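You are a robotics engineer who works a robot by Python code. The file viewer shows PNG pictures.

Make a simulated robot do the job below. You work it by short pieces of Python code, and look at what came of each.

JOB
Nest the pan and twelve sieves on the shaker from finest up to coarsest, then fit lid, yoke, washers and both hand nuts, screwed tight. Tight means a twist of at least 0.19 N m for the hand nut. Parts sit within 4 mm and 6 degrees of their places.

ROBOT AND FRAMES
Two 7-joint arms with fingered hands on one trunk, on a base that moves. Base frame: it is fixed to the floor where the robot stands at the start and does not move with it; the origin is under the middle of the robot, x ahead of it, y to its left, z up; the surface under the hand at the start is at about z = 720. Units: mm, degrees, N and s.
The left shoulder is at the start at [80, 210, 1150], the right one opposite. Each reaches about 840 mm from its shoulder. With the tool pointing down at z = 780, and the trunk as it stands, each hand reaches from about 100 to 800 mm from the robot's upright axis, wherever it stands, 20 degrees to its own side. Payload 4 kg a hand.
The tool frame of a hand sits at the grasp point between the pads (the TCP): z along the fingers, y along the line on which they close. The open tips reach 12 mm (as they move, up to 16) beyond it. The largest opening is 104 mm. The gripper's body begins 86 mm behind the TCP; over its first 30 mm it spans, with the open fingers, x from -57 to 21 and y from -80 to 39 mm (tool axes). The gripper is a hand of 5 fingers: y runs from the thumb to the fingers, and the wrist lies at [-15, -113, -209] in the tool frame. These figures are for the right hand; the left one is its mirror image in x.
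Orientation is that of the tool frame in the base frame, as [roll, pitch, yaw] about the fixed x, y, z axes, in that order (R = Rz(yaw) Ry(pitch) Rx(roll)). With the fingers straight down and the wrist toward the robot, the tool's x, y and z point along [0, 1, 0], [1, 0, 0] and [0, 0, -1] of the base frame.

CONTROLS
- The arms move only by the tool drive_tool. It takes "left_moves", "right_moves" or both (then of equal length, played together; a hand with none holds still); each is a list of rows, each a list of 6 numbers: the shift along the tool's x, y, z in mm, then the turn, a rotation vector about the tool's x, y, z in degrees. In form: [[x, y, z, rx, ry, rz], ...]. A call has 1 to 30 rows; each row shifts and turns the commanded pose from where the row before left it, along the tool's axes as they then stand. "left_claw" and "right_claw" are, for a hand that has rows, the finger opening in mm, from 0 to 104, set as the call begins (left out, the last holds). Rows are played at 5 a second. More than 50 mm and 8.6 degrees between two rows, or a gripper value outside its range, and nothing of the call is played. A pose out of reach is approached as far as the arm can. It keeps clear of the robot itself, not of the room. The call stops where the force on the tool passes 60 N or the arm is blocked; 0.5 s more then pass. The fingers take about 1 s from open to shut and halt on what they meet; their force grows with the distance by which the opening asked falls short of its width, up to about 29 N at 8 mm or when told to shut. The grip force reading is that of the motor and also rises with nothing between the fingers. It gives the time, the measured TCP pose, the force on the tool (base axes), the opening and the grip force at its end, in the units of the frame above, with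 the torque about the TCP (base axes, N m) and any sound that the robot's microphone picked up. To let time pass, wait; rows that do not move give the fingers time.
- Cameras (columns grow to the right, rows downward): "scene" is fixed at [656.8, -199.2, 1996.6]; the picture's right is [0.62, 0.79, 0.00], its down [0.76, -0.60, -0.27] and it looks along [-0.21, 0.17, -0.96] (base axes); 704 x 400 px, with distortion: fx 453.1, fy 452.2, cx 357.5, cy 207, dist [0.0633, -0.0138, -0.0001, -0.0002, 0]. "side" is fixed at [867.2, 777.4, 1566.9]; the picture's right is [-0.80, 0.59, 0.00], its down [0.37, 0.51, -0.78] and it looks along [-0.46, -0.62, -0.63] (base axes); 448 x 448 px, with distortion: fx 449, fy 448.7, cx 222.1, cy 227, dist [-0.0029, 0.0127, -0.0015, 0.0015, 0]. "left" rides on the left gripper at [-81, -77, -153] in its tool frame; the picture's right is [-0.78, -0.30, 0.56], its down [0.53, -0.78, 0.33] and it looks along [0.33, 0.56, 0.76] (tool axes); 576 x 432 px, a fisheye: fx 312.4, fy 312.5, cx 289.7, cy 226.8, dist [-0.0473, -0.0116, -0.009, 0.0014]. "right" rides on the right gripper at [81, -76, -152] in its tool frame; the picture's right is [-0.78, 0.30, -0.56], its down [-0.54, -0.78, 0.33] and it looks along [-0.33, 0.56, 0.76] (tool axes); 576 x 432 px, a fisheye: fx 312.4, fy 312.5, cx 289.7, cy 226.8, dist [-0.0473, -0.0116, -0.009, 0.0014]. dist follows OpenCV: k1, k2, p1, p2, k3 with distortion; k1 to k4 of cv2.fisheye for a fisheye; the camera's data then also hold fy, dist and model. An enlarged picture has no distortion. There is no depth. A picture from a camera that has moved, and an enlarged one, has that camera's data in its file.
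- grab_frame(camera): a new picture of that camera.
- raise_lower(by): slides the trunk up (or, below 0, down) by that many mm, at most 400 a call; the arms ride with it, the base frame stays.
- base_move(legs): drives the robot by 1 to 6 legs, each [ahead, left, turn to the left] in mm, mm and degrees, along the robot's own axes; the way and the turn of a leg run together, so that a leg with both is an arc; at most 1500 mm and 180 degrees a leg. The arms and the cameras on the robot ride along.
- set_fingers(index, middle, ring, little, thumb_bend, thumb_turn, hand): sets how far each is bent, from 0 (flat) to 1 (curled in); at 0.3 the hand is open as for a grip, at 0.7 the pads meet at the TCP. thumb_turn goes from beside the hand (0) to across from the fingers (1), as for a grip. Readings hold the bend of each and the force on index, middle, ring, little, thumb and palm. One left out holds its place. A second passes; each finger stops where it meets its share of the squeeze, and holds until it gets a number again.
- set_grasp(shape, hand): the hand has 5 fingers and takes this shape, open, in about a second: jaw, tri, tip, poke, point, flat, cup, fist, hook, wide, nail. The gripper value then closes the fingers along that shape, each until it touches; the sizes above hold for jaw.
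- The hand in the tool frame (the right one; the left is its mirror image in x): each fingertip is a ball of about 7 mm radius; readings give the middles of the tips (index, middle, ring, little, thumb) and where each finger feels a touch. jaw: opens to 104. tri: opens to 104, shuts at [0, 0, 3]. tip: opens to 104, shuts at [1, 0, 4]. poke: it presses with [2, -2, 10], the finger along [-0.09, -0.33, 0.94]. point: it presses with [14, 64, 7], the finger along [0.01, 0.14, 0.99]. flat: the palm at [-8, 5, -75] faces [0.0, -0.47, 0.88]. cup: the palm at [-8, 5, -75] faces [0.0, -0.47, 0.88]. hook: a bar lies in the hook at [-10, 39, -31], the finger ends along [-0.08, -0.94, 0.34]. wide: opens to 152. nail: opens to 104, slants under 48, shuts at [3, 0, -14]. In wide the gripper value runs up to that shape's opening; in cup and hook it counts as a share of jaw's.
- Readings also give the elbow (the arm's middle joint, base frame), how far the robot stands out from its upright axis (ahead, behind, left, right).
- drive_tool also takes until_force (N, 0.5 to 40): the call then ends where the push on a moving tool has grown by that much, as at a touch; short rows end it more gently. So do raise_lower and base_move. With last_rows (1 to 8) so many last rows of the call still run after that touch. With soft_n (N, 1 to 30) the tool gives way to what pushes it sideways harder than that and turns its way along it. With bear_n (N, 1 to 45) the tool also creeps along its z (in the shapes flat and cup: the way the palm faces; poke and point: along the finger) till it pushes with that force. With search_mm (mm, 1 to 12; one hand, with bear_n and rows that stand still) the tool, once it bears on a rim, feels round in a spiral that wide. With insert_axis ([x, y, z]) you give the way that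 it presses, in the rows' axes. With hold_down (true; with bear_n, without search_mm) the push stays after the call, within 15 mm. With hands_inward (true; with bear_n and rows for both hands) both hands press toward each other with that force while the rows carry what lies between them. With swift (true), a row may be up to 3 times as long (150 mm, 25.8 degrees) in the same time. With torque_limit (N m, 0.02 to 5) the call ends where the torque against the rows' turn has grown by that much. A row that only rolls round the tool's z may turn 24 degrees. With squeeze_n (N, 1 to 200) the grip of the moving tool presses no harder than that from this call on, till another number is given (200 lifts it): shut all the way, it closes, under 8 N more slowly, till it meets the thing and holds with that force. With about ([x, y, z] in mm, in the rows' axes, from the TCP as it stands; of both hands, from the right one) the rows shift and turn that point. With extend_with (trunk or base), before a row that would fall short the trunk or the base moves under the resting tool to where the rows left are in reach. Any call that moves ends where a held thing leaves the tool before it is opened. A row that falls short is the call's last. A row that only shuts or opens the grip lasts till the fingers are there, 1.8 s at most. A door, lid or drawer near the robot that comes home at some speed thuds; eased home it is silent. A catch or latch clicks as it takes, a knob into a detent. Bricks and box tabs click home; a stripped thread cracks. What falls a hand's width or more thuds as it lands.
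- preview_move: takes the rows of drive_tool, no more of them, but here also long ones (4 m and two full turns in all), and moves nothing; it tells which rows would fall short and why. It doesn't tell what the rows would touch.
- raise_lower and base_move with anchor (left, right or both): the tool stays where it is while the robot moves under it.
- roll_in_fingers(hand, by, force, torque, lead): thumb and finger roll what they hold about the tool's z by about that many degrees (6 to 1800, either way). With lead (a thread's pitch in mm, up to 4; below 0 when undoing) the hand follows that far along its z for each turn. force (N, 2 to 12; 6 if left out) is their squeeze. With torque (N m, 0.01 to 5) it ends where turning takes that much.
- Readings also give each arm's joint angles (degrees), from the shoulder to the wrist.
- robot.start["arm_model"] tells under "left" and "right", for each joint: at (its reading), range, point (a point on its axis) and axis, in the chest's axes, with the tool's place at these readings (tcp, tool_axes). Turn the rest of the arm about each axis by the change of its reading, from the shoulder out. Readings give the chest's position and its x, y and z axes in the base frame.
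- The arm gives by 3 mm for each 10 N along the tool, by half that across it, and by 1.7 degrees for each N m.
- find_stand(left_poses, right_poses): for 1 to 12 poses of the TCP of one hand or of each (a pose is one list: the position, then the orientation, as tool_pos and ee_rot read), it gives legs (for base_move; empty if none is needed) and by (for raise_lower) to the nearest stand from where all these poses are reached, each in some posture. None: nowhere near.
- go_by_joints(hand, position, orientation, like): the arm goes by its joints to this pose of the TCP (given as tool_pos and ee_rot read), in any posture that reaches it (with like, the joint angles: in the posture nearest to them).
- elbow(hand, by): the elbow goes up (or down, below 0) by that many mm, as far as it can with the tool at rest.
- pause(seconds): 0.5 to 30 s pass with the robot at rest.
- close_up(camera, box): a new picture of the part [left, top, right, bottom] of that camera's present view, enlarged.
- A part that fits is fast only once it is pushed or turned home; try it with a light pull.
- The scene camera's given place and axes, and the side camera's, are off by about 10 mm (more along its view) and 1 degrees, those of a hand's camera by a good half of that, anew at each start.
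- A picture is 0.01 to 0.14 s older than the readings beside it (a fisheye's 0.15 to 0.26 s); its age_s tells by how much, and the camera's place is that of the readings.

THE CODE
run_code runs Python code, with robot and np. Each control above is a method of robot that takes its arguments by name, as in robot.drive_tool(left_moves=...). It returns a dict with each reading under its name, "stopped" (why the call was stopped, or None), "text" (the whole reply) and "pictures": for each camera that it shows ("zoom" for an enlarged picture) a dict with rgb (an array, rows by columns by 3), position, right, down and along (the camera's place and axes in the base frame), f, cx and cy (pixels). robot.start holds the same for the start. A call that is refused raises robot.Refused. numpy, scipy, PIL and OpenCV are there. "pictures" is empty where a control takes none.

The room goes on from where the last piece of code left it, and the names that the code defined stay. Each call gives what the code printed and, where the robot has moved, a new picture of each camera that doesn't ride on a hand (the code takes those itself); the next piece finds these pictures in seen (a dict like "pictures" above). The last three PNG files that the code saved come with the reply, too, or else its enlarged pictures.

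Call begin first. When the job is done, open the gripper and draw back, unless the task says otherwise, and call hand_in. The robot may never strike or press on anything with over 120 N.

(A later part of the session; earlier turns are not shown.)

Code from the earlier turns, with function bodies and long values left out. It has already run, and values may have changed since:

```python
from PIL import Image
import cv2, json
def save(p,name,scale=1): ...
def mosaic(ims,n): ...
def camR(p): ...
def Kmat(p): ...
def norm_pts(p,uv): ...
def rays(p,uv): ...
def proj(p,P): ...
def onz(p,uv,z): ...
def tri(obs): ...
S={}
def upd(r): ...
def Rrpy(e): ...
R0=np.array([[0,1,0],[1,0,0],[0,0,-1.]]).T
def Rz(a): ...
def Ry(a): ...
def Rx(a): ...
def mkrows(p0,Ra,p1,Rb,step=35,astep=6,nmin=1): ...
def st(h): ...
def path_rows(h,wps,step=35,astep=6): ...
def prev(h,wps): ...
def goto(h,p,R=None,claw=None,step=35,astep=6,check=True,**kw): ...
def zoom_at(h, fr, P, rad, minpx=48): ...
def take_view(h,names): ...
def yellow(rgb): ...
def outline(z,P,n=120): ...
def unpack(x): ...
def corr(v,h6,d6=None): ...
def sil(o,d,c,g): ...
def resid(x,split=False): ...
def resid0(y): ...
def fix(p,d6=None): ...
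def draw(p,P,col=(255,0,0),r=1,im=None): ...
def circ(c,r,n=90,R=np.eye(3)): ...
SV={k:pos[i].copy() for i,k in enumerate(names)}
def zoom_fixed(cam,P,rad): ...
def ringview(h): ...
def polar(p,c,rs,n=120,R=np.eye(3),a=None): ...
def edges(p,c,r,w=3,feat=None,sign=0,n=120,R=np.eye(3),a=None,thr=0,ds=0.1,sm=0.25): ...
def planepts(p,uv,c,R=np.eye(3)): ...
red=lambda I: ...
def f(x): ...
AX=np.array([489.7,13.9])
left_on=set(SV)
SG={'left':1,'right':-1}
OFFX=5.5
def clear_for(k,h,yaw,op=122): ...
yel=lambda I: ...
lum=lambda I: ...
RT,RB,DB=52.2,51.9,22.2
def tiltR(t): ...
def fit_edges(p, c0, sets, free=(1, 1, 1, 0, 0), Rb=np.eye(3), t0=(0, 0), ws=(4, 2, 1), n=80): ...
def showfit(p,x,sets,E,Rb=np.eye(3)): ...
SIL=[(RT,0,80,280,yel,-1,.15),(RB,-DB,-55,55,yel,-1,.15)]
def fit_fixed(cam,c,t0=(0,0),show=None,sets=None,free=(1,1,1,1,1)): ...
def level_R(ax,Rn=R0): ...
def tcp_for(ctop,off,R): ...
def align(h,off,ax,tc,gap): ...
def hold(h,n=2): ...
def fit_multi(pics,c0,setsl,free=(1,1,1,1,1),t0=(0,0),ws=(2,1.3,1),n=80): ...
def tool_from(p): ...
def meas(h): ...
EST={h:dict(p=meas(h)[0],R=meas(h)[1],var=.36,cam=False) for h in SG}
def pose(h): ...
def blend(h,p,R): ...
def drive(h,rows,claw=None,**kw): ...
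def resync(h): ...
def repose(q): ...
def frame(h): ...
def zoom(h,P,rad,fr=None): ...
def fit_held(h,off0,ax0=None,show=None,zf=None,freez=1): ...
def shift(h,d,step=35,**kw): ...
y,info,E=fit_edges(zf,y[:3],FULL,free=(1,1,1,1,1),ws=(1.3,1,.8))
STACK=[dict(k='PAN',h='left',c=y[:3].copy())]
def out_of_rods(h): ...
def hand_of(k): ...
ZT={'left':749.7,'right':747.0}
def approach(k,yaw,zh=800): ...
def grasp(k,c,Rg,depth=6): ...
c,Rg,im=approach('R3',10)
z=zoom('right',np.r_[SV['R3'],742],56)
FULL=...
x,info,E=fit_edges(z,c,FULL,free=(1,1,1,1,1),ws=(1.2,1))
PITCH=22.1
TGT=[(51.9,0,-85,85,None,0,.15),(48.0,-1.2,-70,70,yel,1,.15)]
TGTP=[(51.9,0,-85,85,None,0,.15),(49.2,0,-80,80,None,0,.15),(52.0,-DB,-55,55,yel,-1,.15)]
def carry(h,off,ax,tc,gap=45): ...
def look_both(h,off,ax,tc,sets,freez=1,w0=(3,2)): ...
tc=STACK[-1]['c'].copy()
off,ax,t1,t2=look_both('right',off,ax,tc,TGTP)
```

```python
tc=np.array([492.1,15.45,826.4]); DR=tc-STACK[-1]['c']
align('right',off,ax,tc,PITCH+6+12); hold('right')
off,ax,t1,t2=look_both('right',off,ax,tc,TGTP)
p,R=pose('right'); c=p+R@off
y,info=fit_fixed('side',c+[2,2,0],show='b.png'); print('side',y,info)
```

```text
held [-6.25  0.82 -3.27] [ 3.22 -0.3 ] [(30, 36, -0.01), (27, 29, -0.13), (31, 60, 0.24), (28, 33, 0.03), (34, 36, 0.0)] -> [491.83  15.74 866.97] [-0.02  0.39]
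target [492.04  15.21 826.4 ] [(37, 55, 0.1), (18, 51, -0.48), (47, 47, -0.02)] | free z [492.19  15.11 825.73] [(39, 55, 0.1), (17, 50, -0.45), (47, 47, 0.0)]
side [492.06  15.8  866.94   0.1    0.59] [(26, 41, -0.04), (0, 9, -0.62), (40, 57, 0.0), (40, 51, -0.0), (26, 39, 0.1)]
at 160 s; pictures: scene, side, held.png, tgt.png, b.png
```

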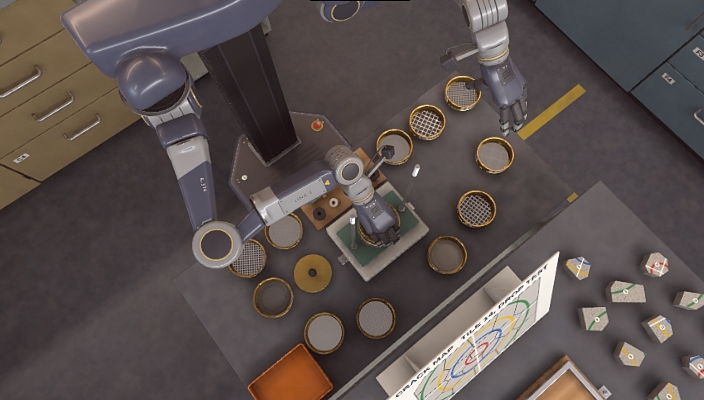

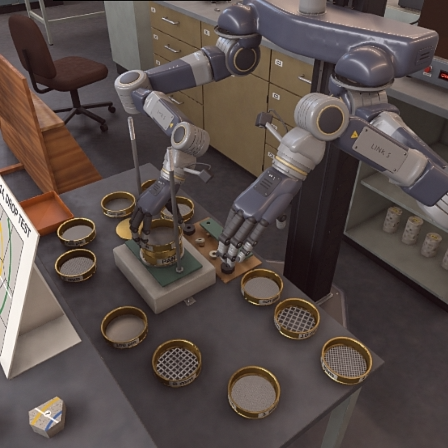

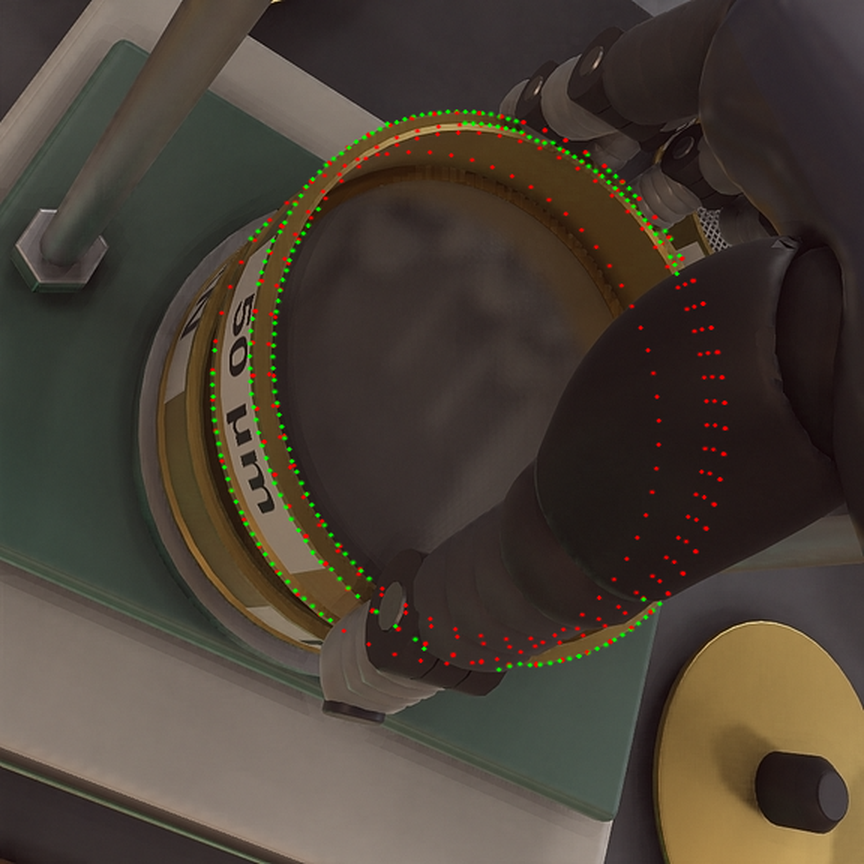

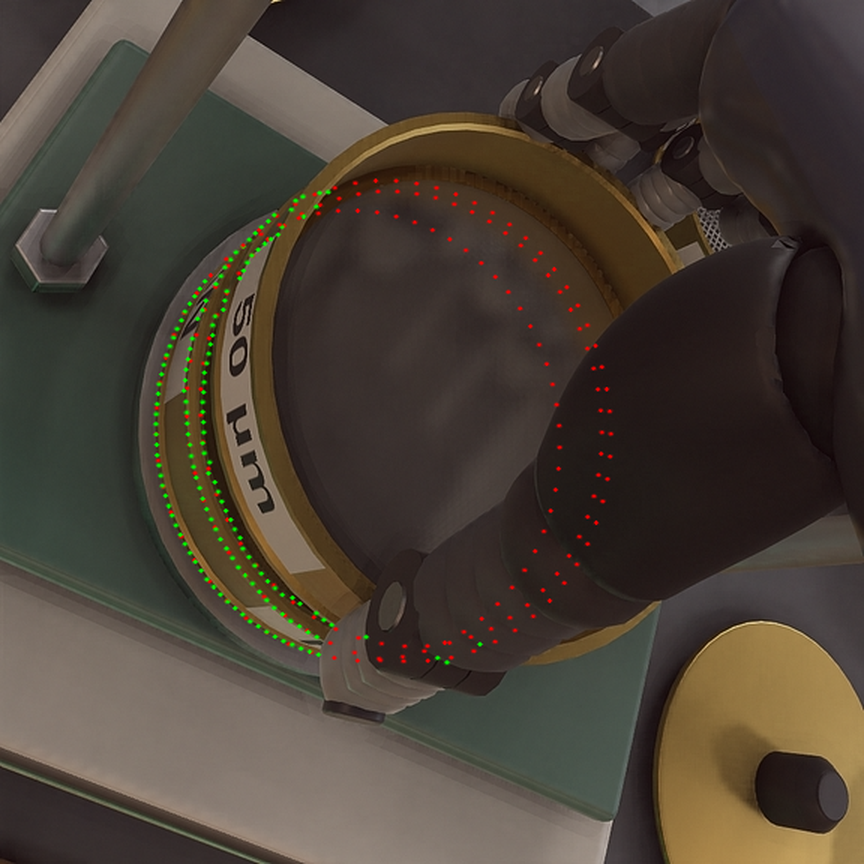

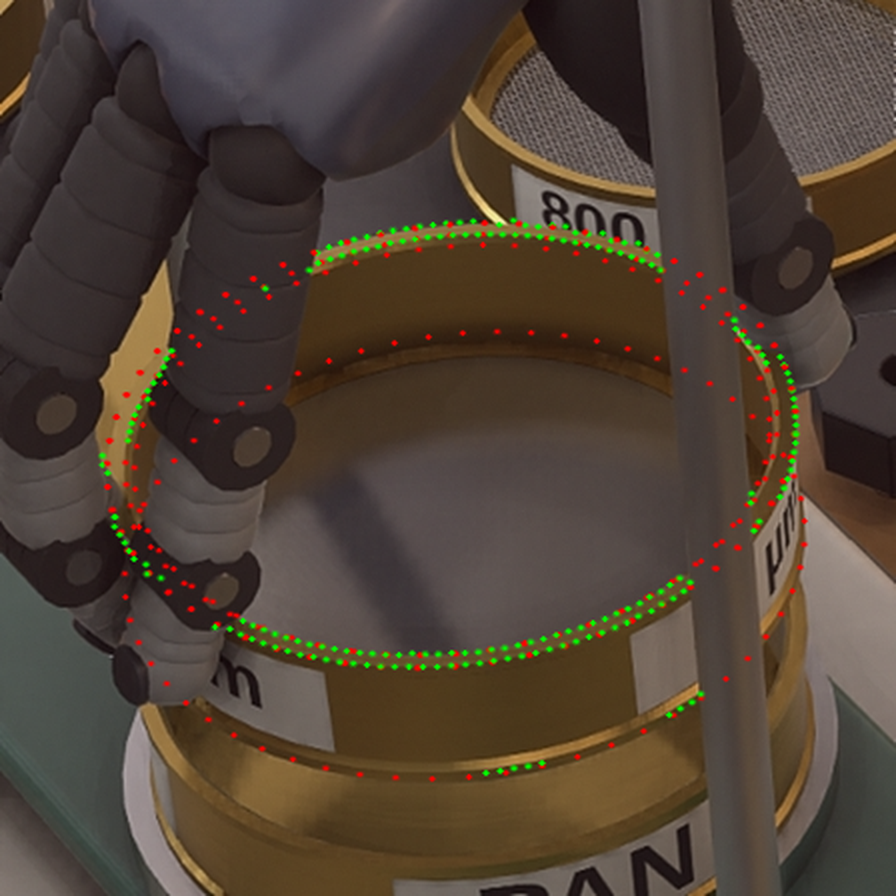

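```python
def insert(h,off,ax,tc):
    align(h,off,ax,tc,PITCH+6+5)
    r=shift(h,[0,0,-16],step=1.5,until_force=4); hold(h)
    off2,ax2,info=fit_held(h,off,ax,show='held.png'); p,R=pose(h); c=p+R@off2
    print('after insert: top over target',c-tc,'tilt',np.degrees((R@ax2)[:2]),'by old offset',p+R@off-tc,info,S[h+'_mean force'],bool(r['stopped']))
    return c,R@ax2
TOP=[(52.1,0,80,280,yel,-1,.15),(51.9,0,-80,80,None,0,.15),(49.2,0,100,260,None,0,.15),(48.0,-1.2,-65,65,yel,1,.15)]
def release(k,h,c):
    s=SG[h]
    drive(h,[[0]*6]*4,120)
    p,R=pose(h); goto(h,p+[0,0,28],R,check=False,step=14); goto(h,[c[0],c[1]-s*5.5,c[2]+80],R0); hold(h)
    z=zoom(h,c+[0,0,-8],58)
    y,info,E=fit_edges(z,c,[TOP[0],TOP[3]],ws=(3,2,1))
    y,info,E=fit_edges(z,y[:3],TOP,free=(1,1,1,1,1),ws=(1.2,1,.8))
    y2,info2,E2=fit_edges(z,y[:3],TOP,ws=(1,.8))
    cl=y2[:3]-(DR if h=='right' else 0)
    print(k,'placed',y,info,'left frame',cl,'step',cl-STACK[-1]['c'],'from axis',cl[:2]-AX)
    STACK.append(dict(k=k,h=h,c=cl))
    zs=zoom_fixed('side',np.r_[AX+2,c[2]-15],75)
    save(np.hstack([showfit(z,y,TOP,E),cv2.resize(zs['rgb'],(576,576),interpolation=cv2.INTER_CUBIC)]),'placed.png',1.3)
c,a=insert('right',off,ax,t1)
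if abs(c[2]-t1[2]-PITCH)<1.6: release('R3','right',c)
```

```text
STOPPED stopped in row 10 (right hand): the force on the tool changed by as much as was asked; the commanded pose now lies on the row's line, as far along as the tool got
after insert: top over target [ 0.98 -0.29 23.09] tilt [-0.53  0.12] by old offset [ 0.59 -0.18 22.96] [(31, 37, -0.1), (12, 18, 0.09), (34, 67, 0.19), (29, 34, 0.06), (35, 35, -0.07)] [0.29, 0.13, 0.82] True
R3 placed [492.2   14.94 849.13  -0.27  -0.58] [(68, 88, -0.18), (41, 69, 0.13), (58, 63, 0.13), (45, 49, -0.05)] left frame [489.75  13.96 849.27] step [ 0.01 -0.38 23.08] from axis [0.05 0.06]
at 168 s; pictures: scene, side, held.png, placed.png
```

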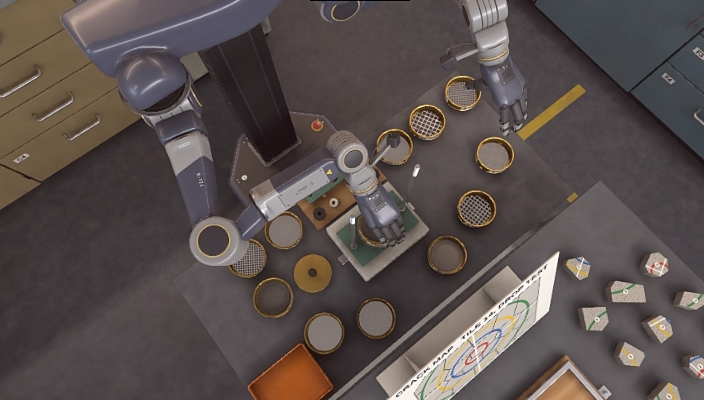

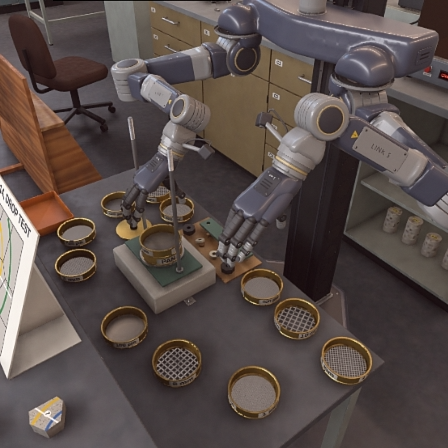

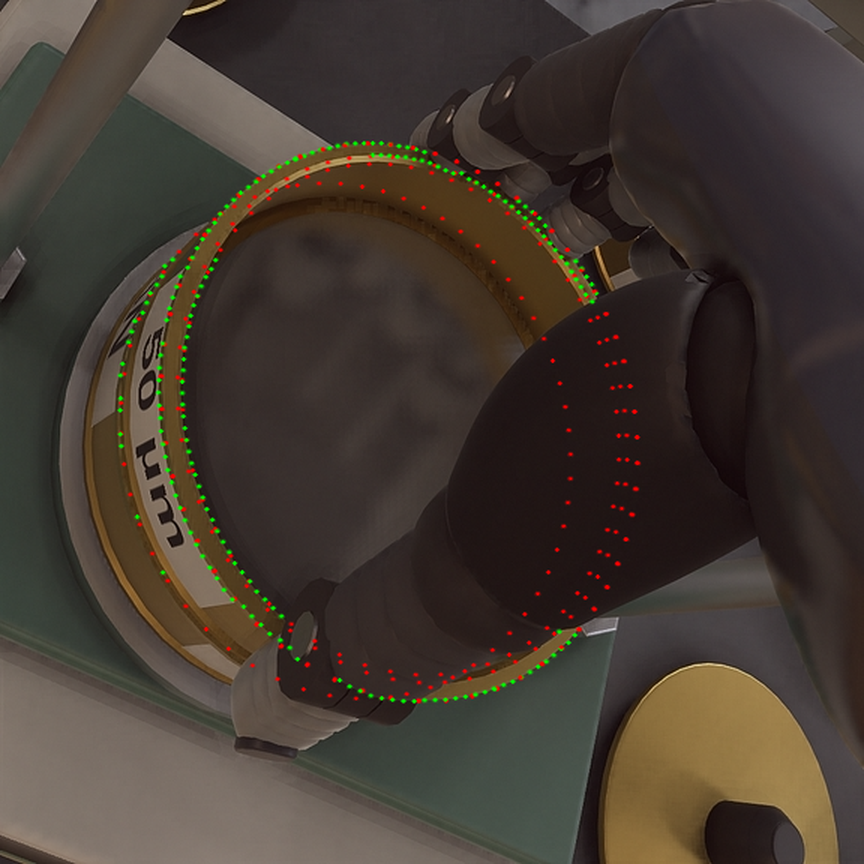

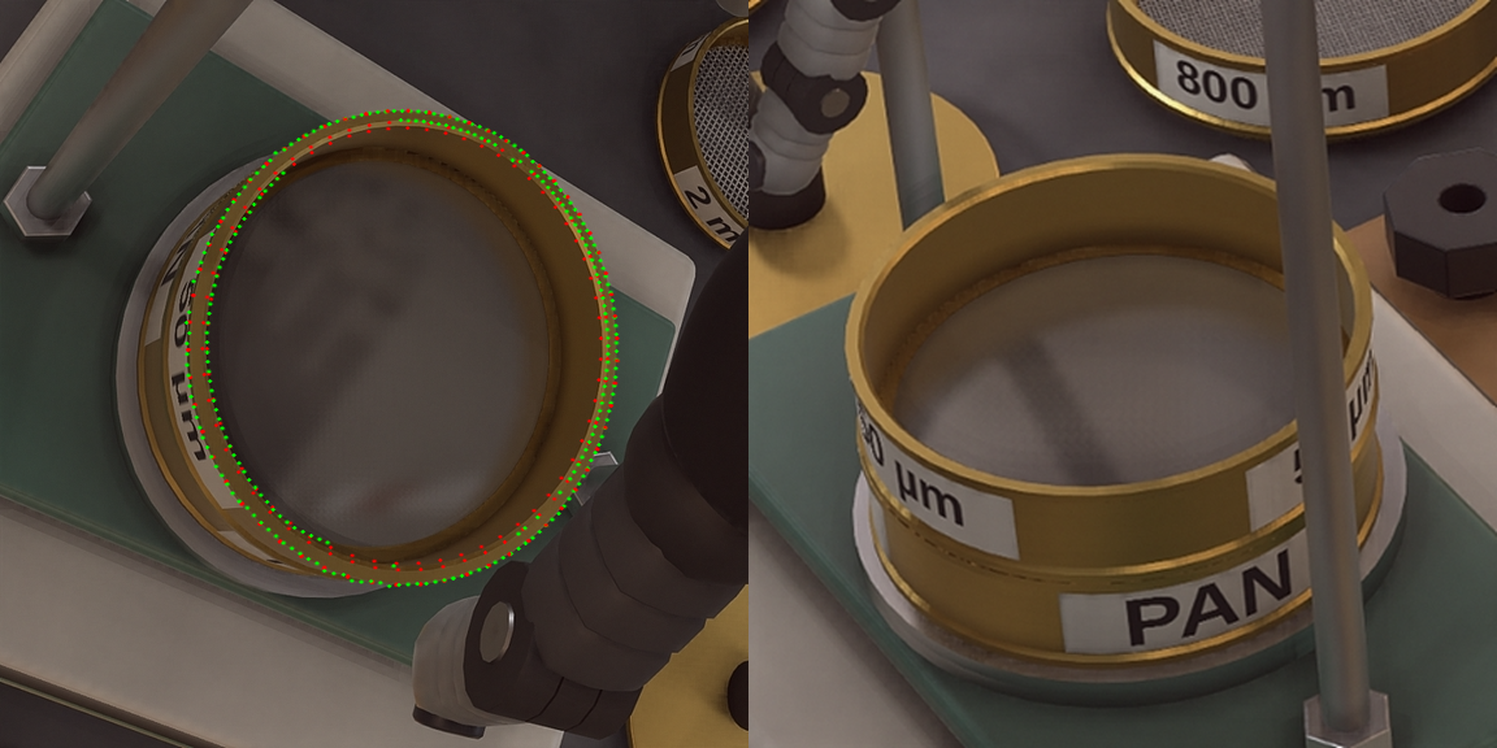

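```python
def approach(k,yaw,zh=800,via=None):
    h=hand_of(k); s=SG[h]; Rg=Rz(-s*yaw)@R0
    tcp=np.r_[SV[k],zh]-Rg@[s*OFFX,0,0]; p,R=pose(h)
    if via is not None:
        goto(h,[via[0],via[1],920],Rg,step=45); goto(h,[tcp[0],tcp[1],860],Rg,step=30)
    else: goto(h,[tcp[0],tcp[1],min(p[2],950)],Rg,step=45)
    goto(h,tcp,Rg,claw=122); hold(h)
    z=zoom(h,np.r_[SV[k],ZT[h]-8],56)
    x,info,E=fit_edges(z,np.r_[SV[k],ZT[h]],SIL,free=(1,1,0,0,0),ws=(6,4,2))
    x,info,E=fit_edges(z,x[:3],SIL,ws=(2,1))
    x,info,E=fit_edges(z,x[:3],FULL,ws=(1.2,1))
    print(k,'on table',x[:3],info,'elbow',S[h+'_elbow'],'clear',clear_for(k,h,-s*yaw)); save(showfit(z,x,FULL,E),'table.png',1.2)
    assert np.linalg.norm(x[:2]-SV[k])<5 and abs(x[2]-750)<3.5
    return x[:3],Rg
ZT['right']=750
out_of_rods('right'); goto('right',[470,-330,1050],R0)
c,Rg=approach('L6',60,via=(630,270))
save(zoom_fixed('scene',[560,130,900],200),'a.png',1.3); save(zoom_fixed('side',[560,130,900],250),'b.png',1.7)
```

```text
L6 on table [660.21 123.06 750.57] [(88, 88, -0.11), (48, 48, -0.09), (47, 68, 0.1), (37, 71, 0.29), (27, 43, 0.1)] elbow [325.4, 324.9, 1023.3] clear 34.71318398045314
at 181 s; pictures: scene, side, table.png, a.png, b.png
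```

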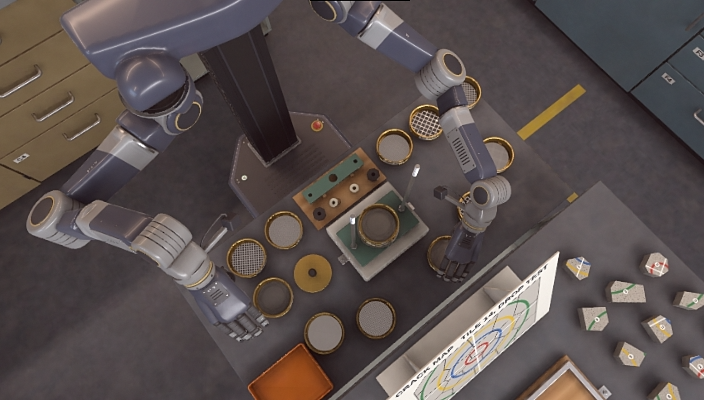

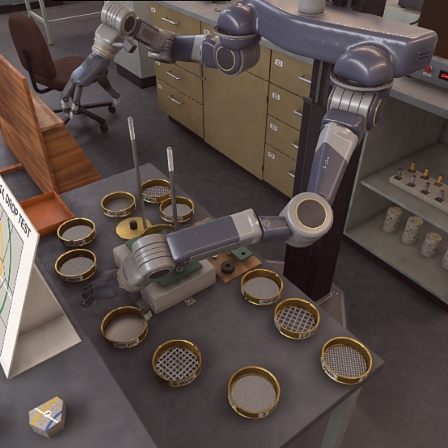

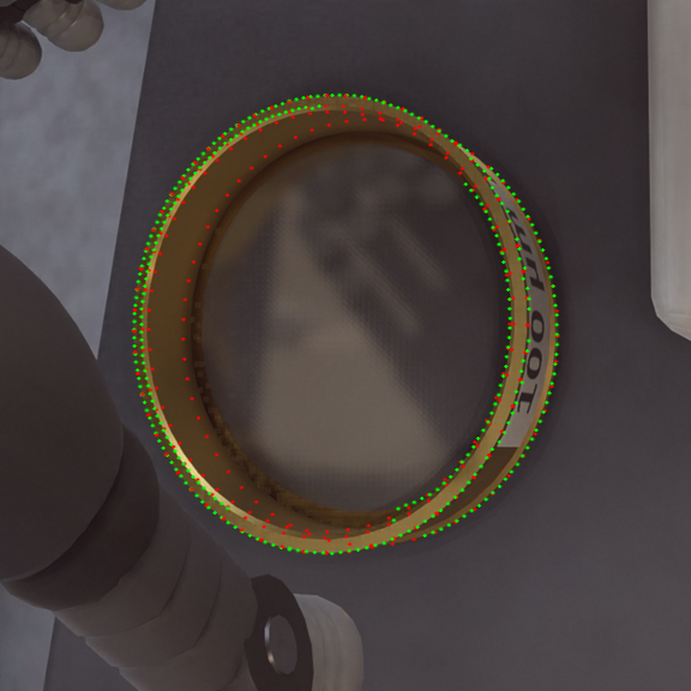

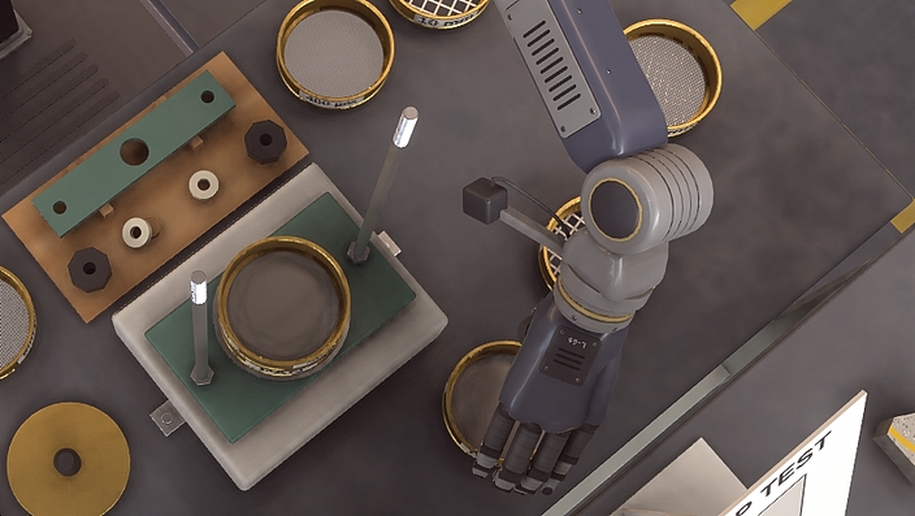

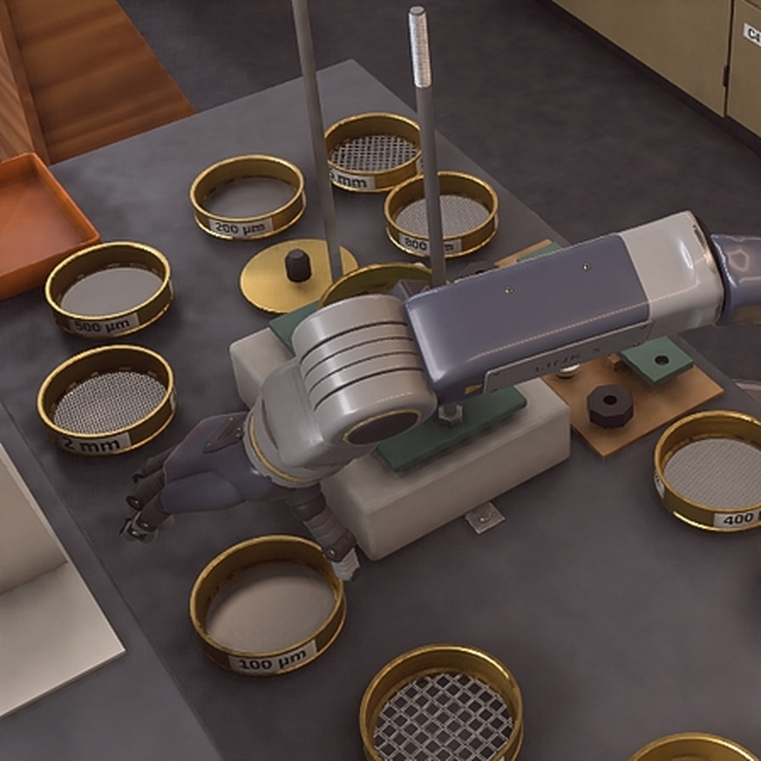

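```python
def place(k,off,ax,via=None):
    h=hand_of(k); tc=STACK[-1]['c']+(DR if h=='right' else 0)
    if via is not None:
        p,R=pose(h); goto(h,[p[0],p[1],860],R); goto(h,[via[0],via[1],900],R)
    carry(h,off,ax,tc,gap=40)
    off,ax,t1,t2=look_both(h,off,ax,tc,TGT)
    assert np.linalg.norm(t1-tc)<3.5 and abs(t2[2]-tc[2])<3,'target doubtful'
    t=t1+0.5*(t2-t1)
    align(h,off,ax,t,PITCH+6+16); hold(h)
    off,ax,t1,t2=look_both(h,off,ax,t,TGT)
    assert np.linalg.norm(t1-t)<1.8,'target moved'
    t=(t1+t)/2
    e=AX-STACK[-1]['c'][:2]; t[:2]+=np.clip(e*.4,-.4,.4)
    globals().update(cur=(k,h,off,ax,t))
    c,a=insert(h,off,ax,t)
    if abs(c[2]-t[2]-PITCH-.3)<1.7 and np.degrees(np.linalg.norm(a[:2]))<2: release(k,h,c); return True
    print('NOT SEATED'); return False
off,ax=grasp('L6',c,Rg)
place('L6',off,ax,via=(630,270))
```

```text
left t=184.9 pos=[656.6, 120.8, 744.6] rot=[-179.7, -0.1, 29.9] F=[1.3, -1.0, 2.0] T=[0.02, 0.05, -0.01] w=99.2 gf=14.1 ff=[8.4, 5.0, 1.8, 0.0, 13.4, 0.1] stop=None [[-5.4, 49.8, -2.7], [9.7, 50.9, 4.4], [25.1, 47.2, 0.4], None, [-0.1, -51.3, -2.1]]
held [ 4.14 -0.5  -3.63] [-2.23 -1.06] [(14, 28, -0.34), (45, 45, 0.0), (33, 55, 0.19), (33, 35, 0.02), (35, 38, -0.06)] [8.1, 4.7, 1.7, 0.0, 13.2, 0.1]
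over [350.1, 294.0, 1261.0]
left t=199.2 pos=[490.3, 9.0, 913.5] rot=[-178.8, 2.3, 90.2] F=[-0.8, 1.6, -1.5] T=[-0.02, -0.02, 0.0] w=97.4 gf=14.0 ff=[5.3, 4.8, 2.3, 0.0, 11.4, 0.1] stop=None [348.9, 328.4, 1108.3]
held [ 4.82 -0.12 -2.2 ] [-2.34 -1.58] [(20, 30, -0.18), (30, 34, -0.0), (45, 55, 0.06), (33, 34, 0.11), (33, 41, -0.16)] -> [489.69  14.39 915.79] [-0.34 -0.04]
target [490.06  14.71 849.27] [(43, 68, 0.02), (34, 44, -0.01)] | free z [490.13  14.87 848.55] [(45, 65, 0.02), (34, 44, -0.01)]
held [ 4.3  -0.44 -3.06] [-2.15 -1.07] [(18, 31, -0.28), (25, 29, 0.05), (46, 61, 0.12), (33, 35, 0.11), (36, 40, -0.06)] -> [489.3   14.08 893.78] [0.38 0.14]
target [490.15  14.41 848.91] [(45, 64, -0.09), (34, 42, 0.02)] | free z [490.72  15.09 845.8 ] [(57, 65, 0.01), (32, 42, 0.01)]
STOPPED stopped in row 10 (left hand): the force on the tool changed by as much as was asked; the commanded pose now lies on the row's line, as far along as the tool got
after insert: top over target [ 0.52  0.23 26.08] tilt [1.51 0.57] by old offset [ 1.45  0.6  23.72] [(9, 34, -0.42), (19, 42, 0.24), (26, 54, 0.08), (35, 38, 0.05), (38, 40, -0.1)] [-0.06, 0.45, 0.47] True
NOT SEATED
at 204 s; pictures: scene, side, tgt.png, held.png
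```

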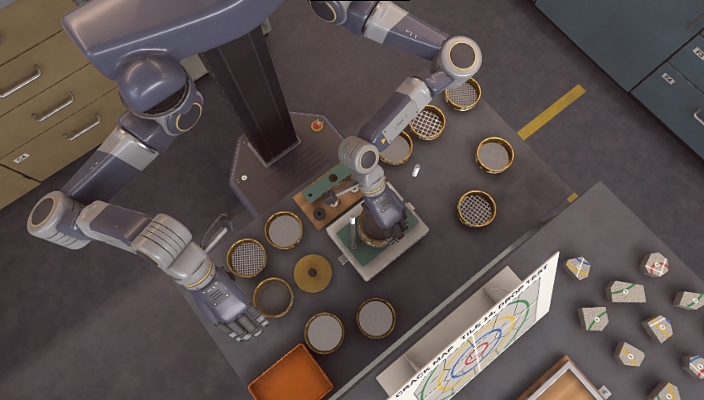

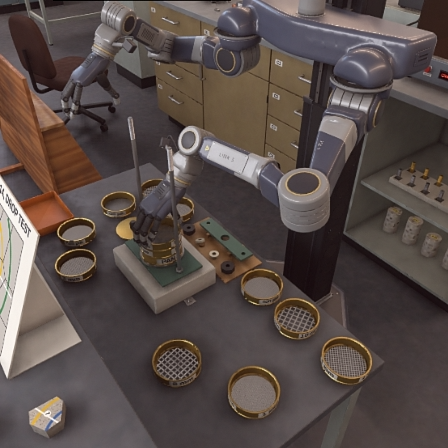

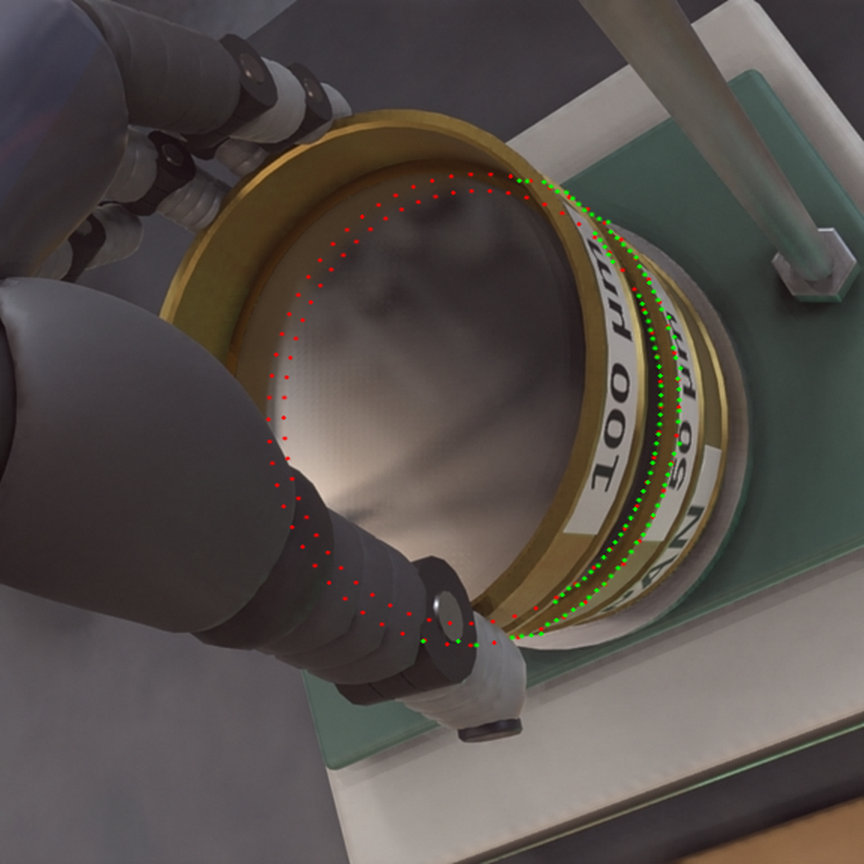

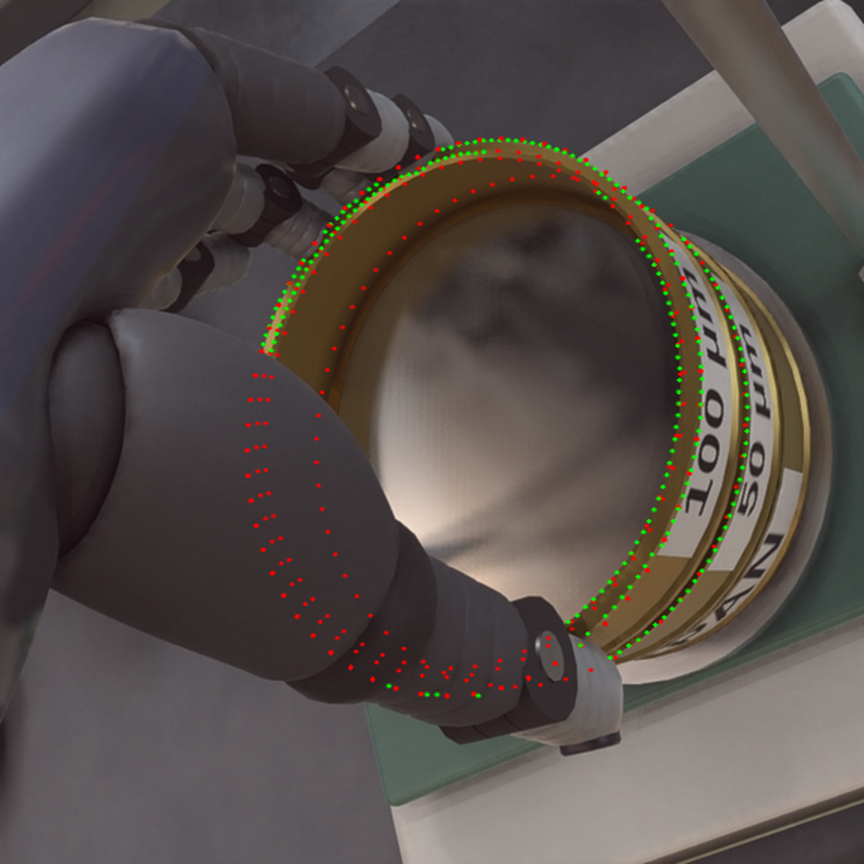

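```python
k,h,off,ax,t=cur
def fit_seated(h,off,ax):
    fr=frame(h); p,R=pose(h); z=zoom(h,p+R@off,54,fr)
    y,info,E=fit_edges(z,p+R@off,[TOP[0],TOP[3]],free=(1,1,0,0,0),ws=(3,2))
    y,info,E=fit_edges(z,y[:3],TOP,free=(1,1,1,1,1),ws=(1.2,1,.8))
    return y,info
y,info=fit_seated(h,off,ax); print(y[:3]-t,y[3:],info)
save(zoom_fixed('side',np.r_[AX+2,t[2]+5],70),'a.png',2)
```

```text
[ 2.25  1.34 22.22] [ 0.49 -0.48] [(21, 31, -0.15), (47, 55, 0.08), (34, 37, 0.07), (22, 39, -0.16)]
at 204 s; pictures: a.png
```

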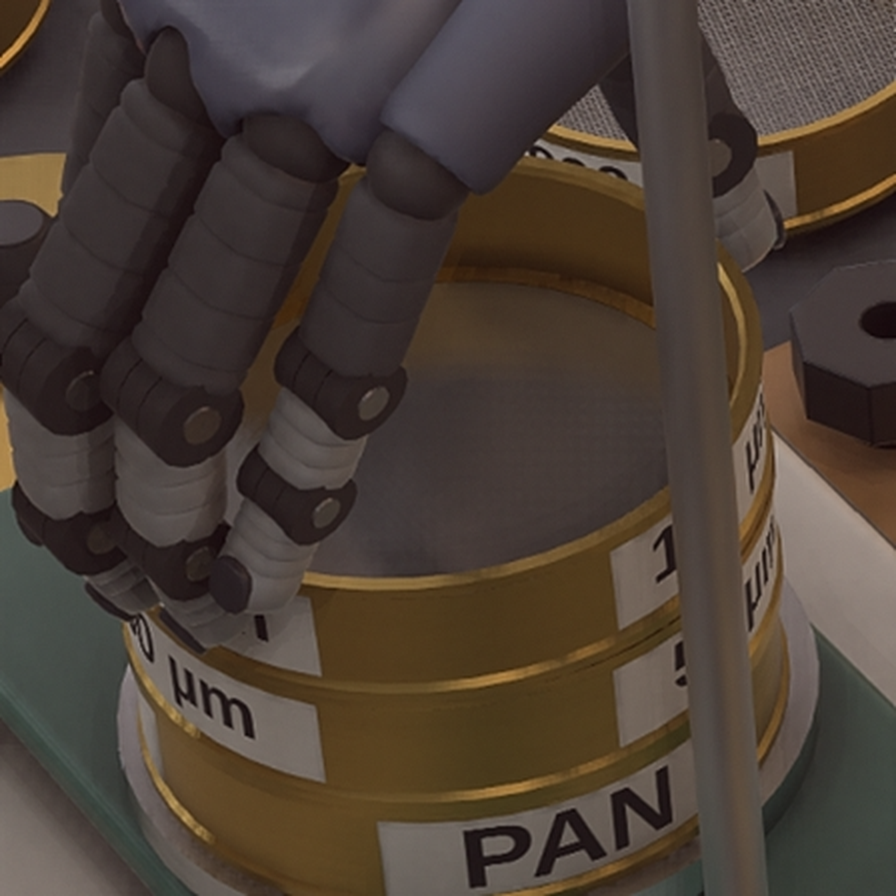

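```python
_drive0=drive
def drive(h,rows,claw=None,**kw):
    e0=dict(EST[h]); r=_drive0(h,rows,claw,**kw); A=np.array(rows,float)
    if r['stopped'] and 'lies on the row' in r['stopped'] and np.abs(A[:,3:]).max()<.02 and np.ptp(A[:,:3],axis=0).max()<.05 and not any(k in kw for k in('bear_n','soft_n')):
        d=e0['R']@A[0,:3]; d/=np.linalg.norm(d); m=meas(h)[0]
        EST[h].update(p=e0['p']+d*((m-e0['p'])@d),R=e0['R'],var=e0['var']+.05,cam=False)
    return r
def insert(h,off,ax,tc):
    align(h,off,ax,tc,PITCH+6+5)
    r=shift(h,[0,0,-16],step=1.5,until_force=4); hold(h)
    y,info=fit_seated(h,off,ax); p,R=pose(h)
    print('after insert: top over target',y[:3]-tc,'tilt',y[3:],'by old offset',p+R@off-tc,info,S[h+'_mean force'],bool(r['stopped']))
    return y[:3],tiltR(y[3:])[:,2]
release('L6','left',np.r_[t[:2],y[2]])
out_of_rods('left'); goto('left',[470,330,1050],R0)
print({y_:round(clear_for('R4','right',y_)) for y_ in(0,10,20,30,35,40)})
```

```text
L6 placed [490.72  14.98 872.46   0.33  -0.3 ] [(72, 88, -0.01), (56, 65, 0.01), (55, 55, 0.1), (35, 41, -0.01)] left frame [490.66  14.83 872.94] step [ 0.92  0.87 23.67] from axis [0.96 0.93]
{0: 3, 10: 4, 20: 9, 30: 18, 35: 20, 40: 14}
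at 214 s; pictures: scene, side, placed.png
```

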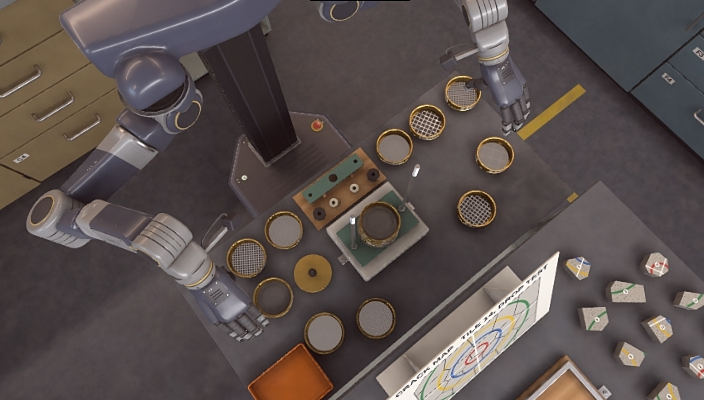

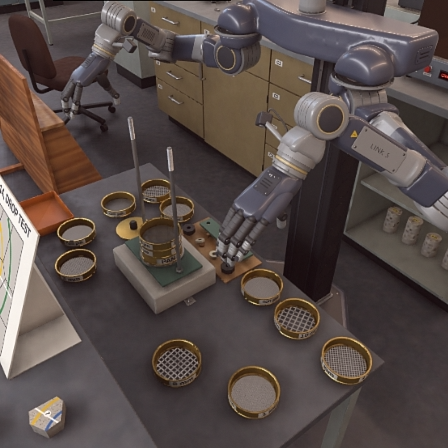

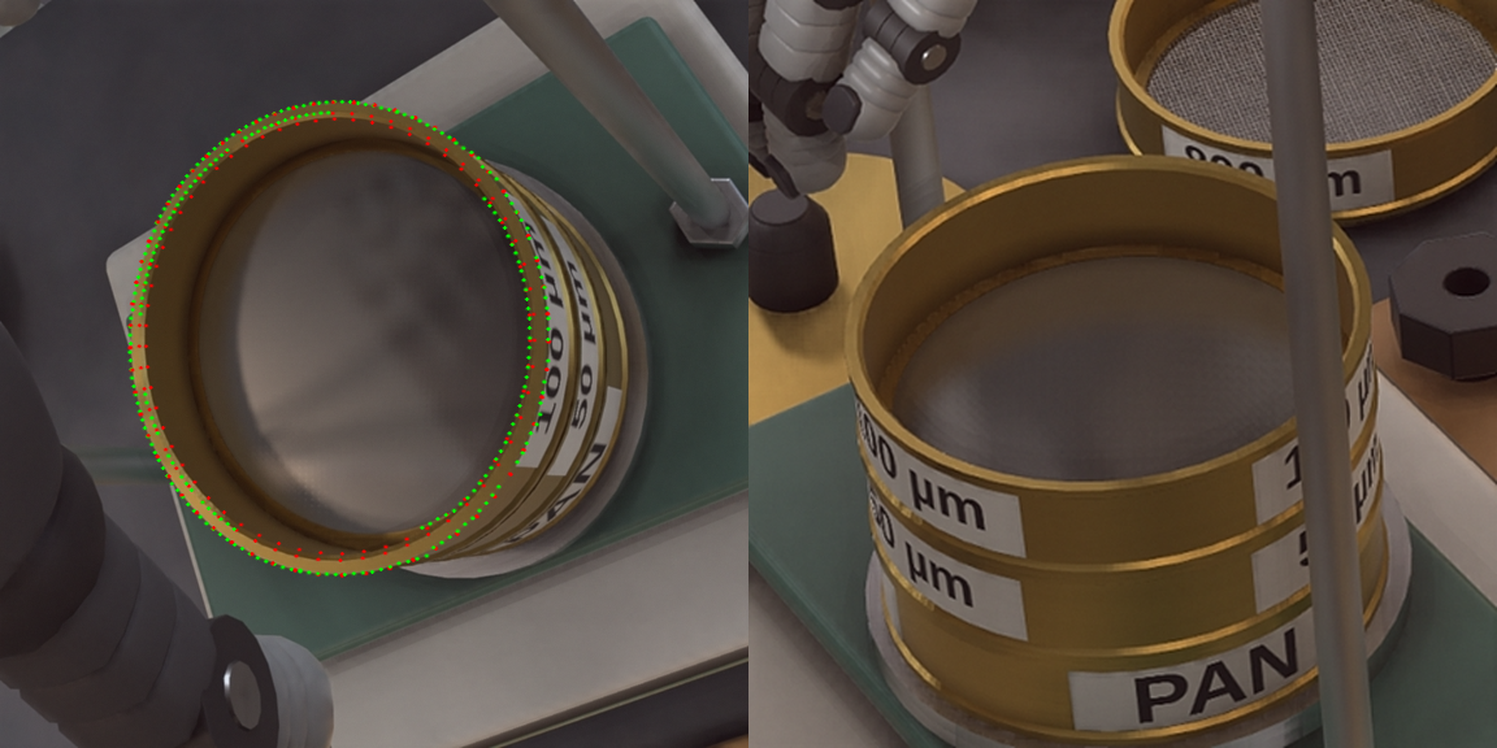

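```python
PITCH=22.7
def do(k,yaw,via=None,park=True):
    h=hand_of(k)
    c,Rg=approach(k,yaw,via=via); off,ax=grasp(k,c,Rg)
    ok=place(k,off,ax,via=via)
    if ok:
        out_of_rods(h)
        if park: goto(h,[470,SG[h]*330,1050],R0)
    import shutil,os
    a=Image.open('table.png'); b=Image.open('placed.png' if ok else 'held.png'); H=b.height; a=a.resize((H,H))
    im=Image.new('RGB',(H+b.width,H)); im.paste(a,(0,0)); im.paste(b,(H,0))
    for f in('table.png','held.png','tgt.png','placed.png'):
        if ok and os.path.exists(f): os.remove(f)
    im.resize((int(im.width*.75),int(H*.75)),Image.LANCZOS).save('sum.png')
    return ok
do('R4',32)
```

```text
R4 on table [ 458.14 -314.71  751.31] [(57, 58, 0.1), (48, 48, 0.0), (53, 66, -0.0), (43, 52, -0.1), (37, 43, 0.1)] elbow [75.1, -438.0, 960.4] clear 19.46322699422791
right t=223.1 pos=[455.0, -311.2, 746.7] rot=[-179.7, 0.0, 122.0] F=[-0.3, 0.4, 1.6] T=[-0.13, 0.12, -0.03] w=90.5 gf=13.6 ff=[6.7, 3.1, 2.2, 0.0, 12.9, 0.0] stop=None [[4.6, 47.0, 1.2], [-10.5, 47.5, 3.5], [-25.1, 44.6, 0.8], None, [0.6, -54.0, -2.6]]
held [-6.21 -1.35 -3.73] [-1.5  -1.47] [(18, 28, -0.08), (43, 43, -0.0), (35, 60, 0.11), (29, 32, 0.02), (37, 39, 0.01)] [6.8, 3.1, 2.2, 0.0, 12.1, 0.0]
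over [354.3, -247.1, 1257.9]
right t=237.0 pos=[496.4, 21.2, 936.5] rot=[-178.8, 1.7, 90.1] F=[-0.3, -0.2, -1.1] T=[0.02, -0.01, -0.01] w=89.7 gf=14.4 ff=[6.9, 4.2, 2.6, 0.1, 13.0, 0.0] stop=None [370.3, -288.7, 1136.8]
held [-7.18 -0.21 -4.47] [-3.69 -1.45] [(16, 26, -0.09), (36, 38, -0.02), (34, 47, 0.02), (23, 31, 0.1), (40, 41, 0.02)] -> [494.5   14.02 941.2 ] [-0.18 -2.05]
target [492.39  16.4  873.15] [(44, 67, 0.2), (40, 50, -0.1)] | free z [492.41  16.4  873.12] [(43, 64, 0.09), (40, 46, -0.09)]
held [-6.7  -0.21 -4.19] [-4.14 -1.67] [(18, 27, -0.18), (33, 34, -0.07), (26, 44, 0.11), (25, 30, 0.12), (40, 41, 0.01)] -> [491.9  16.9 917. ] [-0.17 -0.47]
target [491.73  17.19 873.13] [(37, 61, 0.17), (43, 50, -0.02)] | free z [491.96  16.3  871.  ] [(34, 60, 0.2), (43, 48, -0.06)]
STOPPED stopped in row 11 (right hand): the force on the tool changed by as much as was asked; the commanded pose now lies on the row's line, as far along as the tool got
after insert: top over target [-0.83  0.3  24.35] tilt [0.06 0.61] by old offset [-0.06  0.26 22.85] [(24, 27, -0.1), (28, 45, 0.11), (13, 31, 0.3), (40, 40, 0.0)] [-0.14, -0.01, 0.05] True
R4 placed [491.92  15.87 895.04  -0.04  -0.79] [(83, 88, -0.02), (47, 64, 0.1), (52, 55, 0.09), (45, 48, -0.09)] left frame [489.47  14.97 895.55] step [-1.19  0.14 22.6 ] from axis [-0.23  1.07]
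at 253 s; pictures: scene, side, sum.png
```

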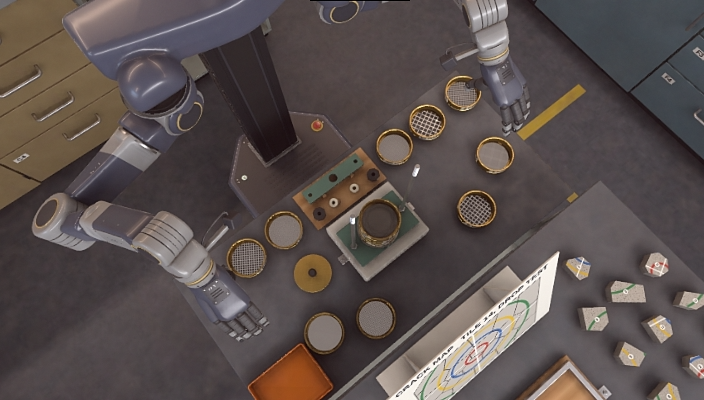

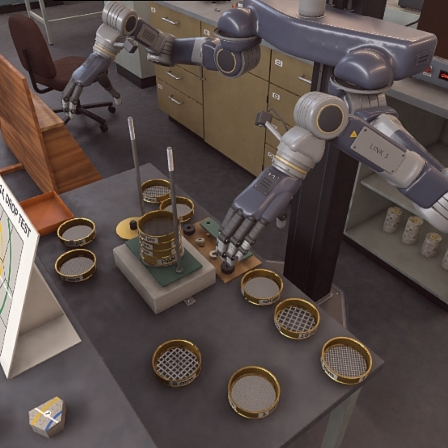

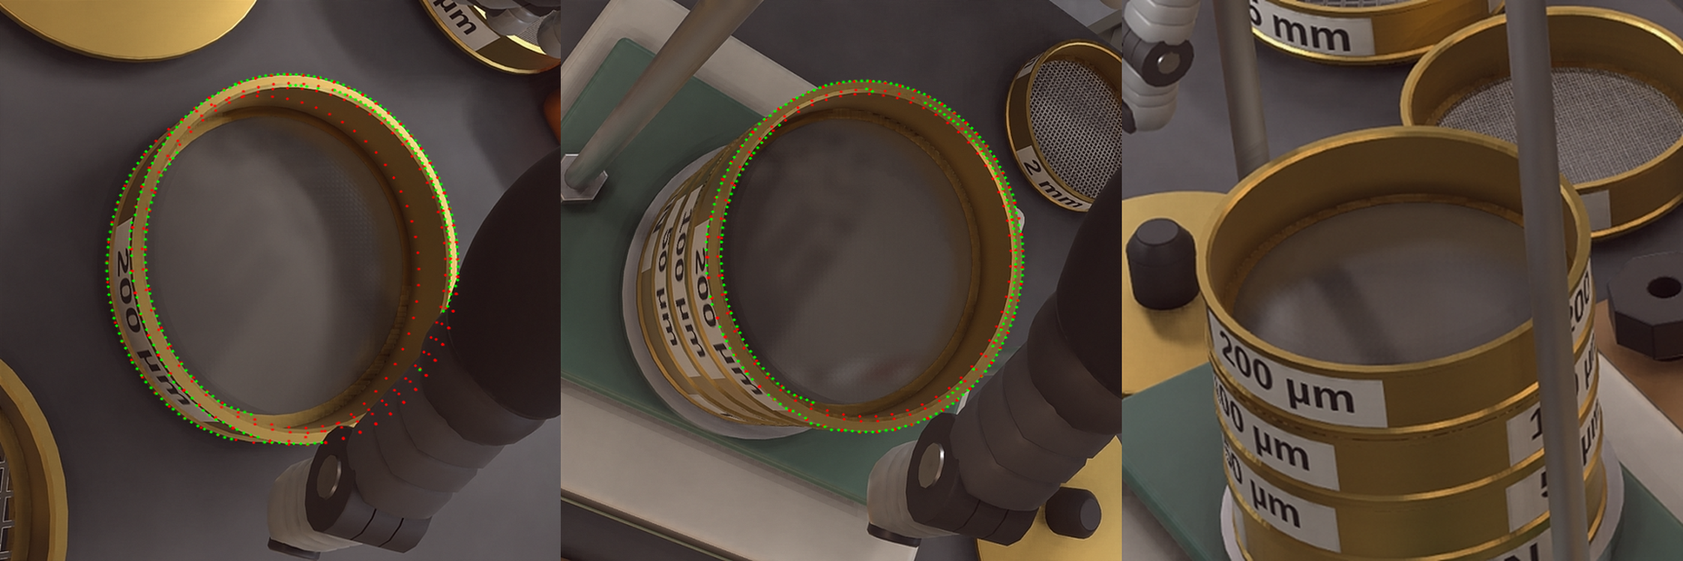

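```python
print({y_:round(clear_for('L1','left',-y_)) for y_ in(0,10,20,30,40)})
do('L1',10)
```

```text
{0: 48, 10: 51, 20: 42, 30: 37, 40: 36}
Traceback (most recent call last):
  File "code42", line 3, in <module>
    do('L1',10)
    ~~^^^^^^^^^
  File "code41", line 5, in do
    c,Rg=approach(k,yaw,via=via); off,ax=grasp(k,c,Rg)
         ~~~~~~~~^^^^^^^^^^^^^^^
  File "code37", line 7, in approach
    else: goto(h,[tcp[0],tcp[1],min(p[2],950)],Rg,step=45)
          ~~~~^^^^^^^^^^^^^^^^^^^^^^^^^^^^^^^^^^^^^^^^^^^^
  File "code8", line 8, in goto
    if not t.startswith('every row'): raise RuntimeError(t)
                                      ^^^^^^^^^^^^^^^^^^^^^
RuntimeError: left hand would fall short: row 5 (row 5: the arm would meet the robot's body; short by 11.0 mm and 0.0 degrees; the last pose is in reach with the trunk moved by -50.0 mm; with extend_with the robot looks for a place from which the rows are in reach)
left fingertips at the last pose, as now bent (base frame): [[388.0, 191.0, 953.0], [391.0, 208.0, 952.0], [394.0, 224.0, 955.0], [394.0, 240.0, 976.0], [257.0, 221.0, 954.0]]
at 253 s; pictures: scene, side
```

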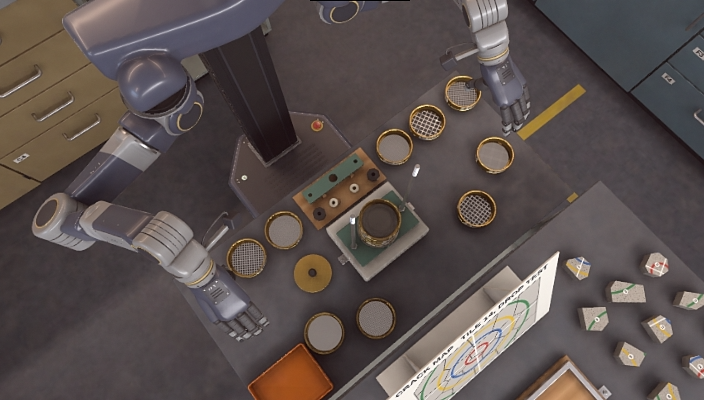

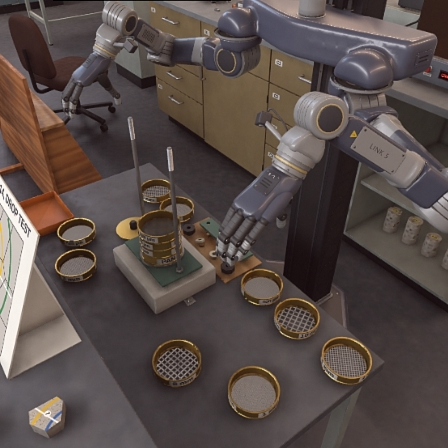

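```python
for yaw in(10,25,40):
    Rg=Rz(-yaw)@R0; t=np.r_[SV['L1'],0]-Rg@[OFFX,0,0]
    print(yaw,prev('left',[([400,270,920],Rg),(t+[0,0,860],Rg),(t+[0,0,743],Rg),(t+[0,0,860],Rg),([400,270,900],Rg),([460,300,1195],R0)]).split('\n')[0])
```

```text
10 left hand would fall short: row 9 (row 9: the arm would meet the robot's body; short by 43.0 mm and 1.0 degrees; another posture of the arm reaches the last pose; with extend_with the robot looks for a place from which the rows are in reach)
25 every row is in reach
40 every row is in reach
at 253 s; pictures: scene, side
```

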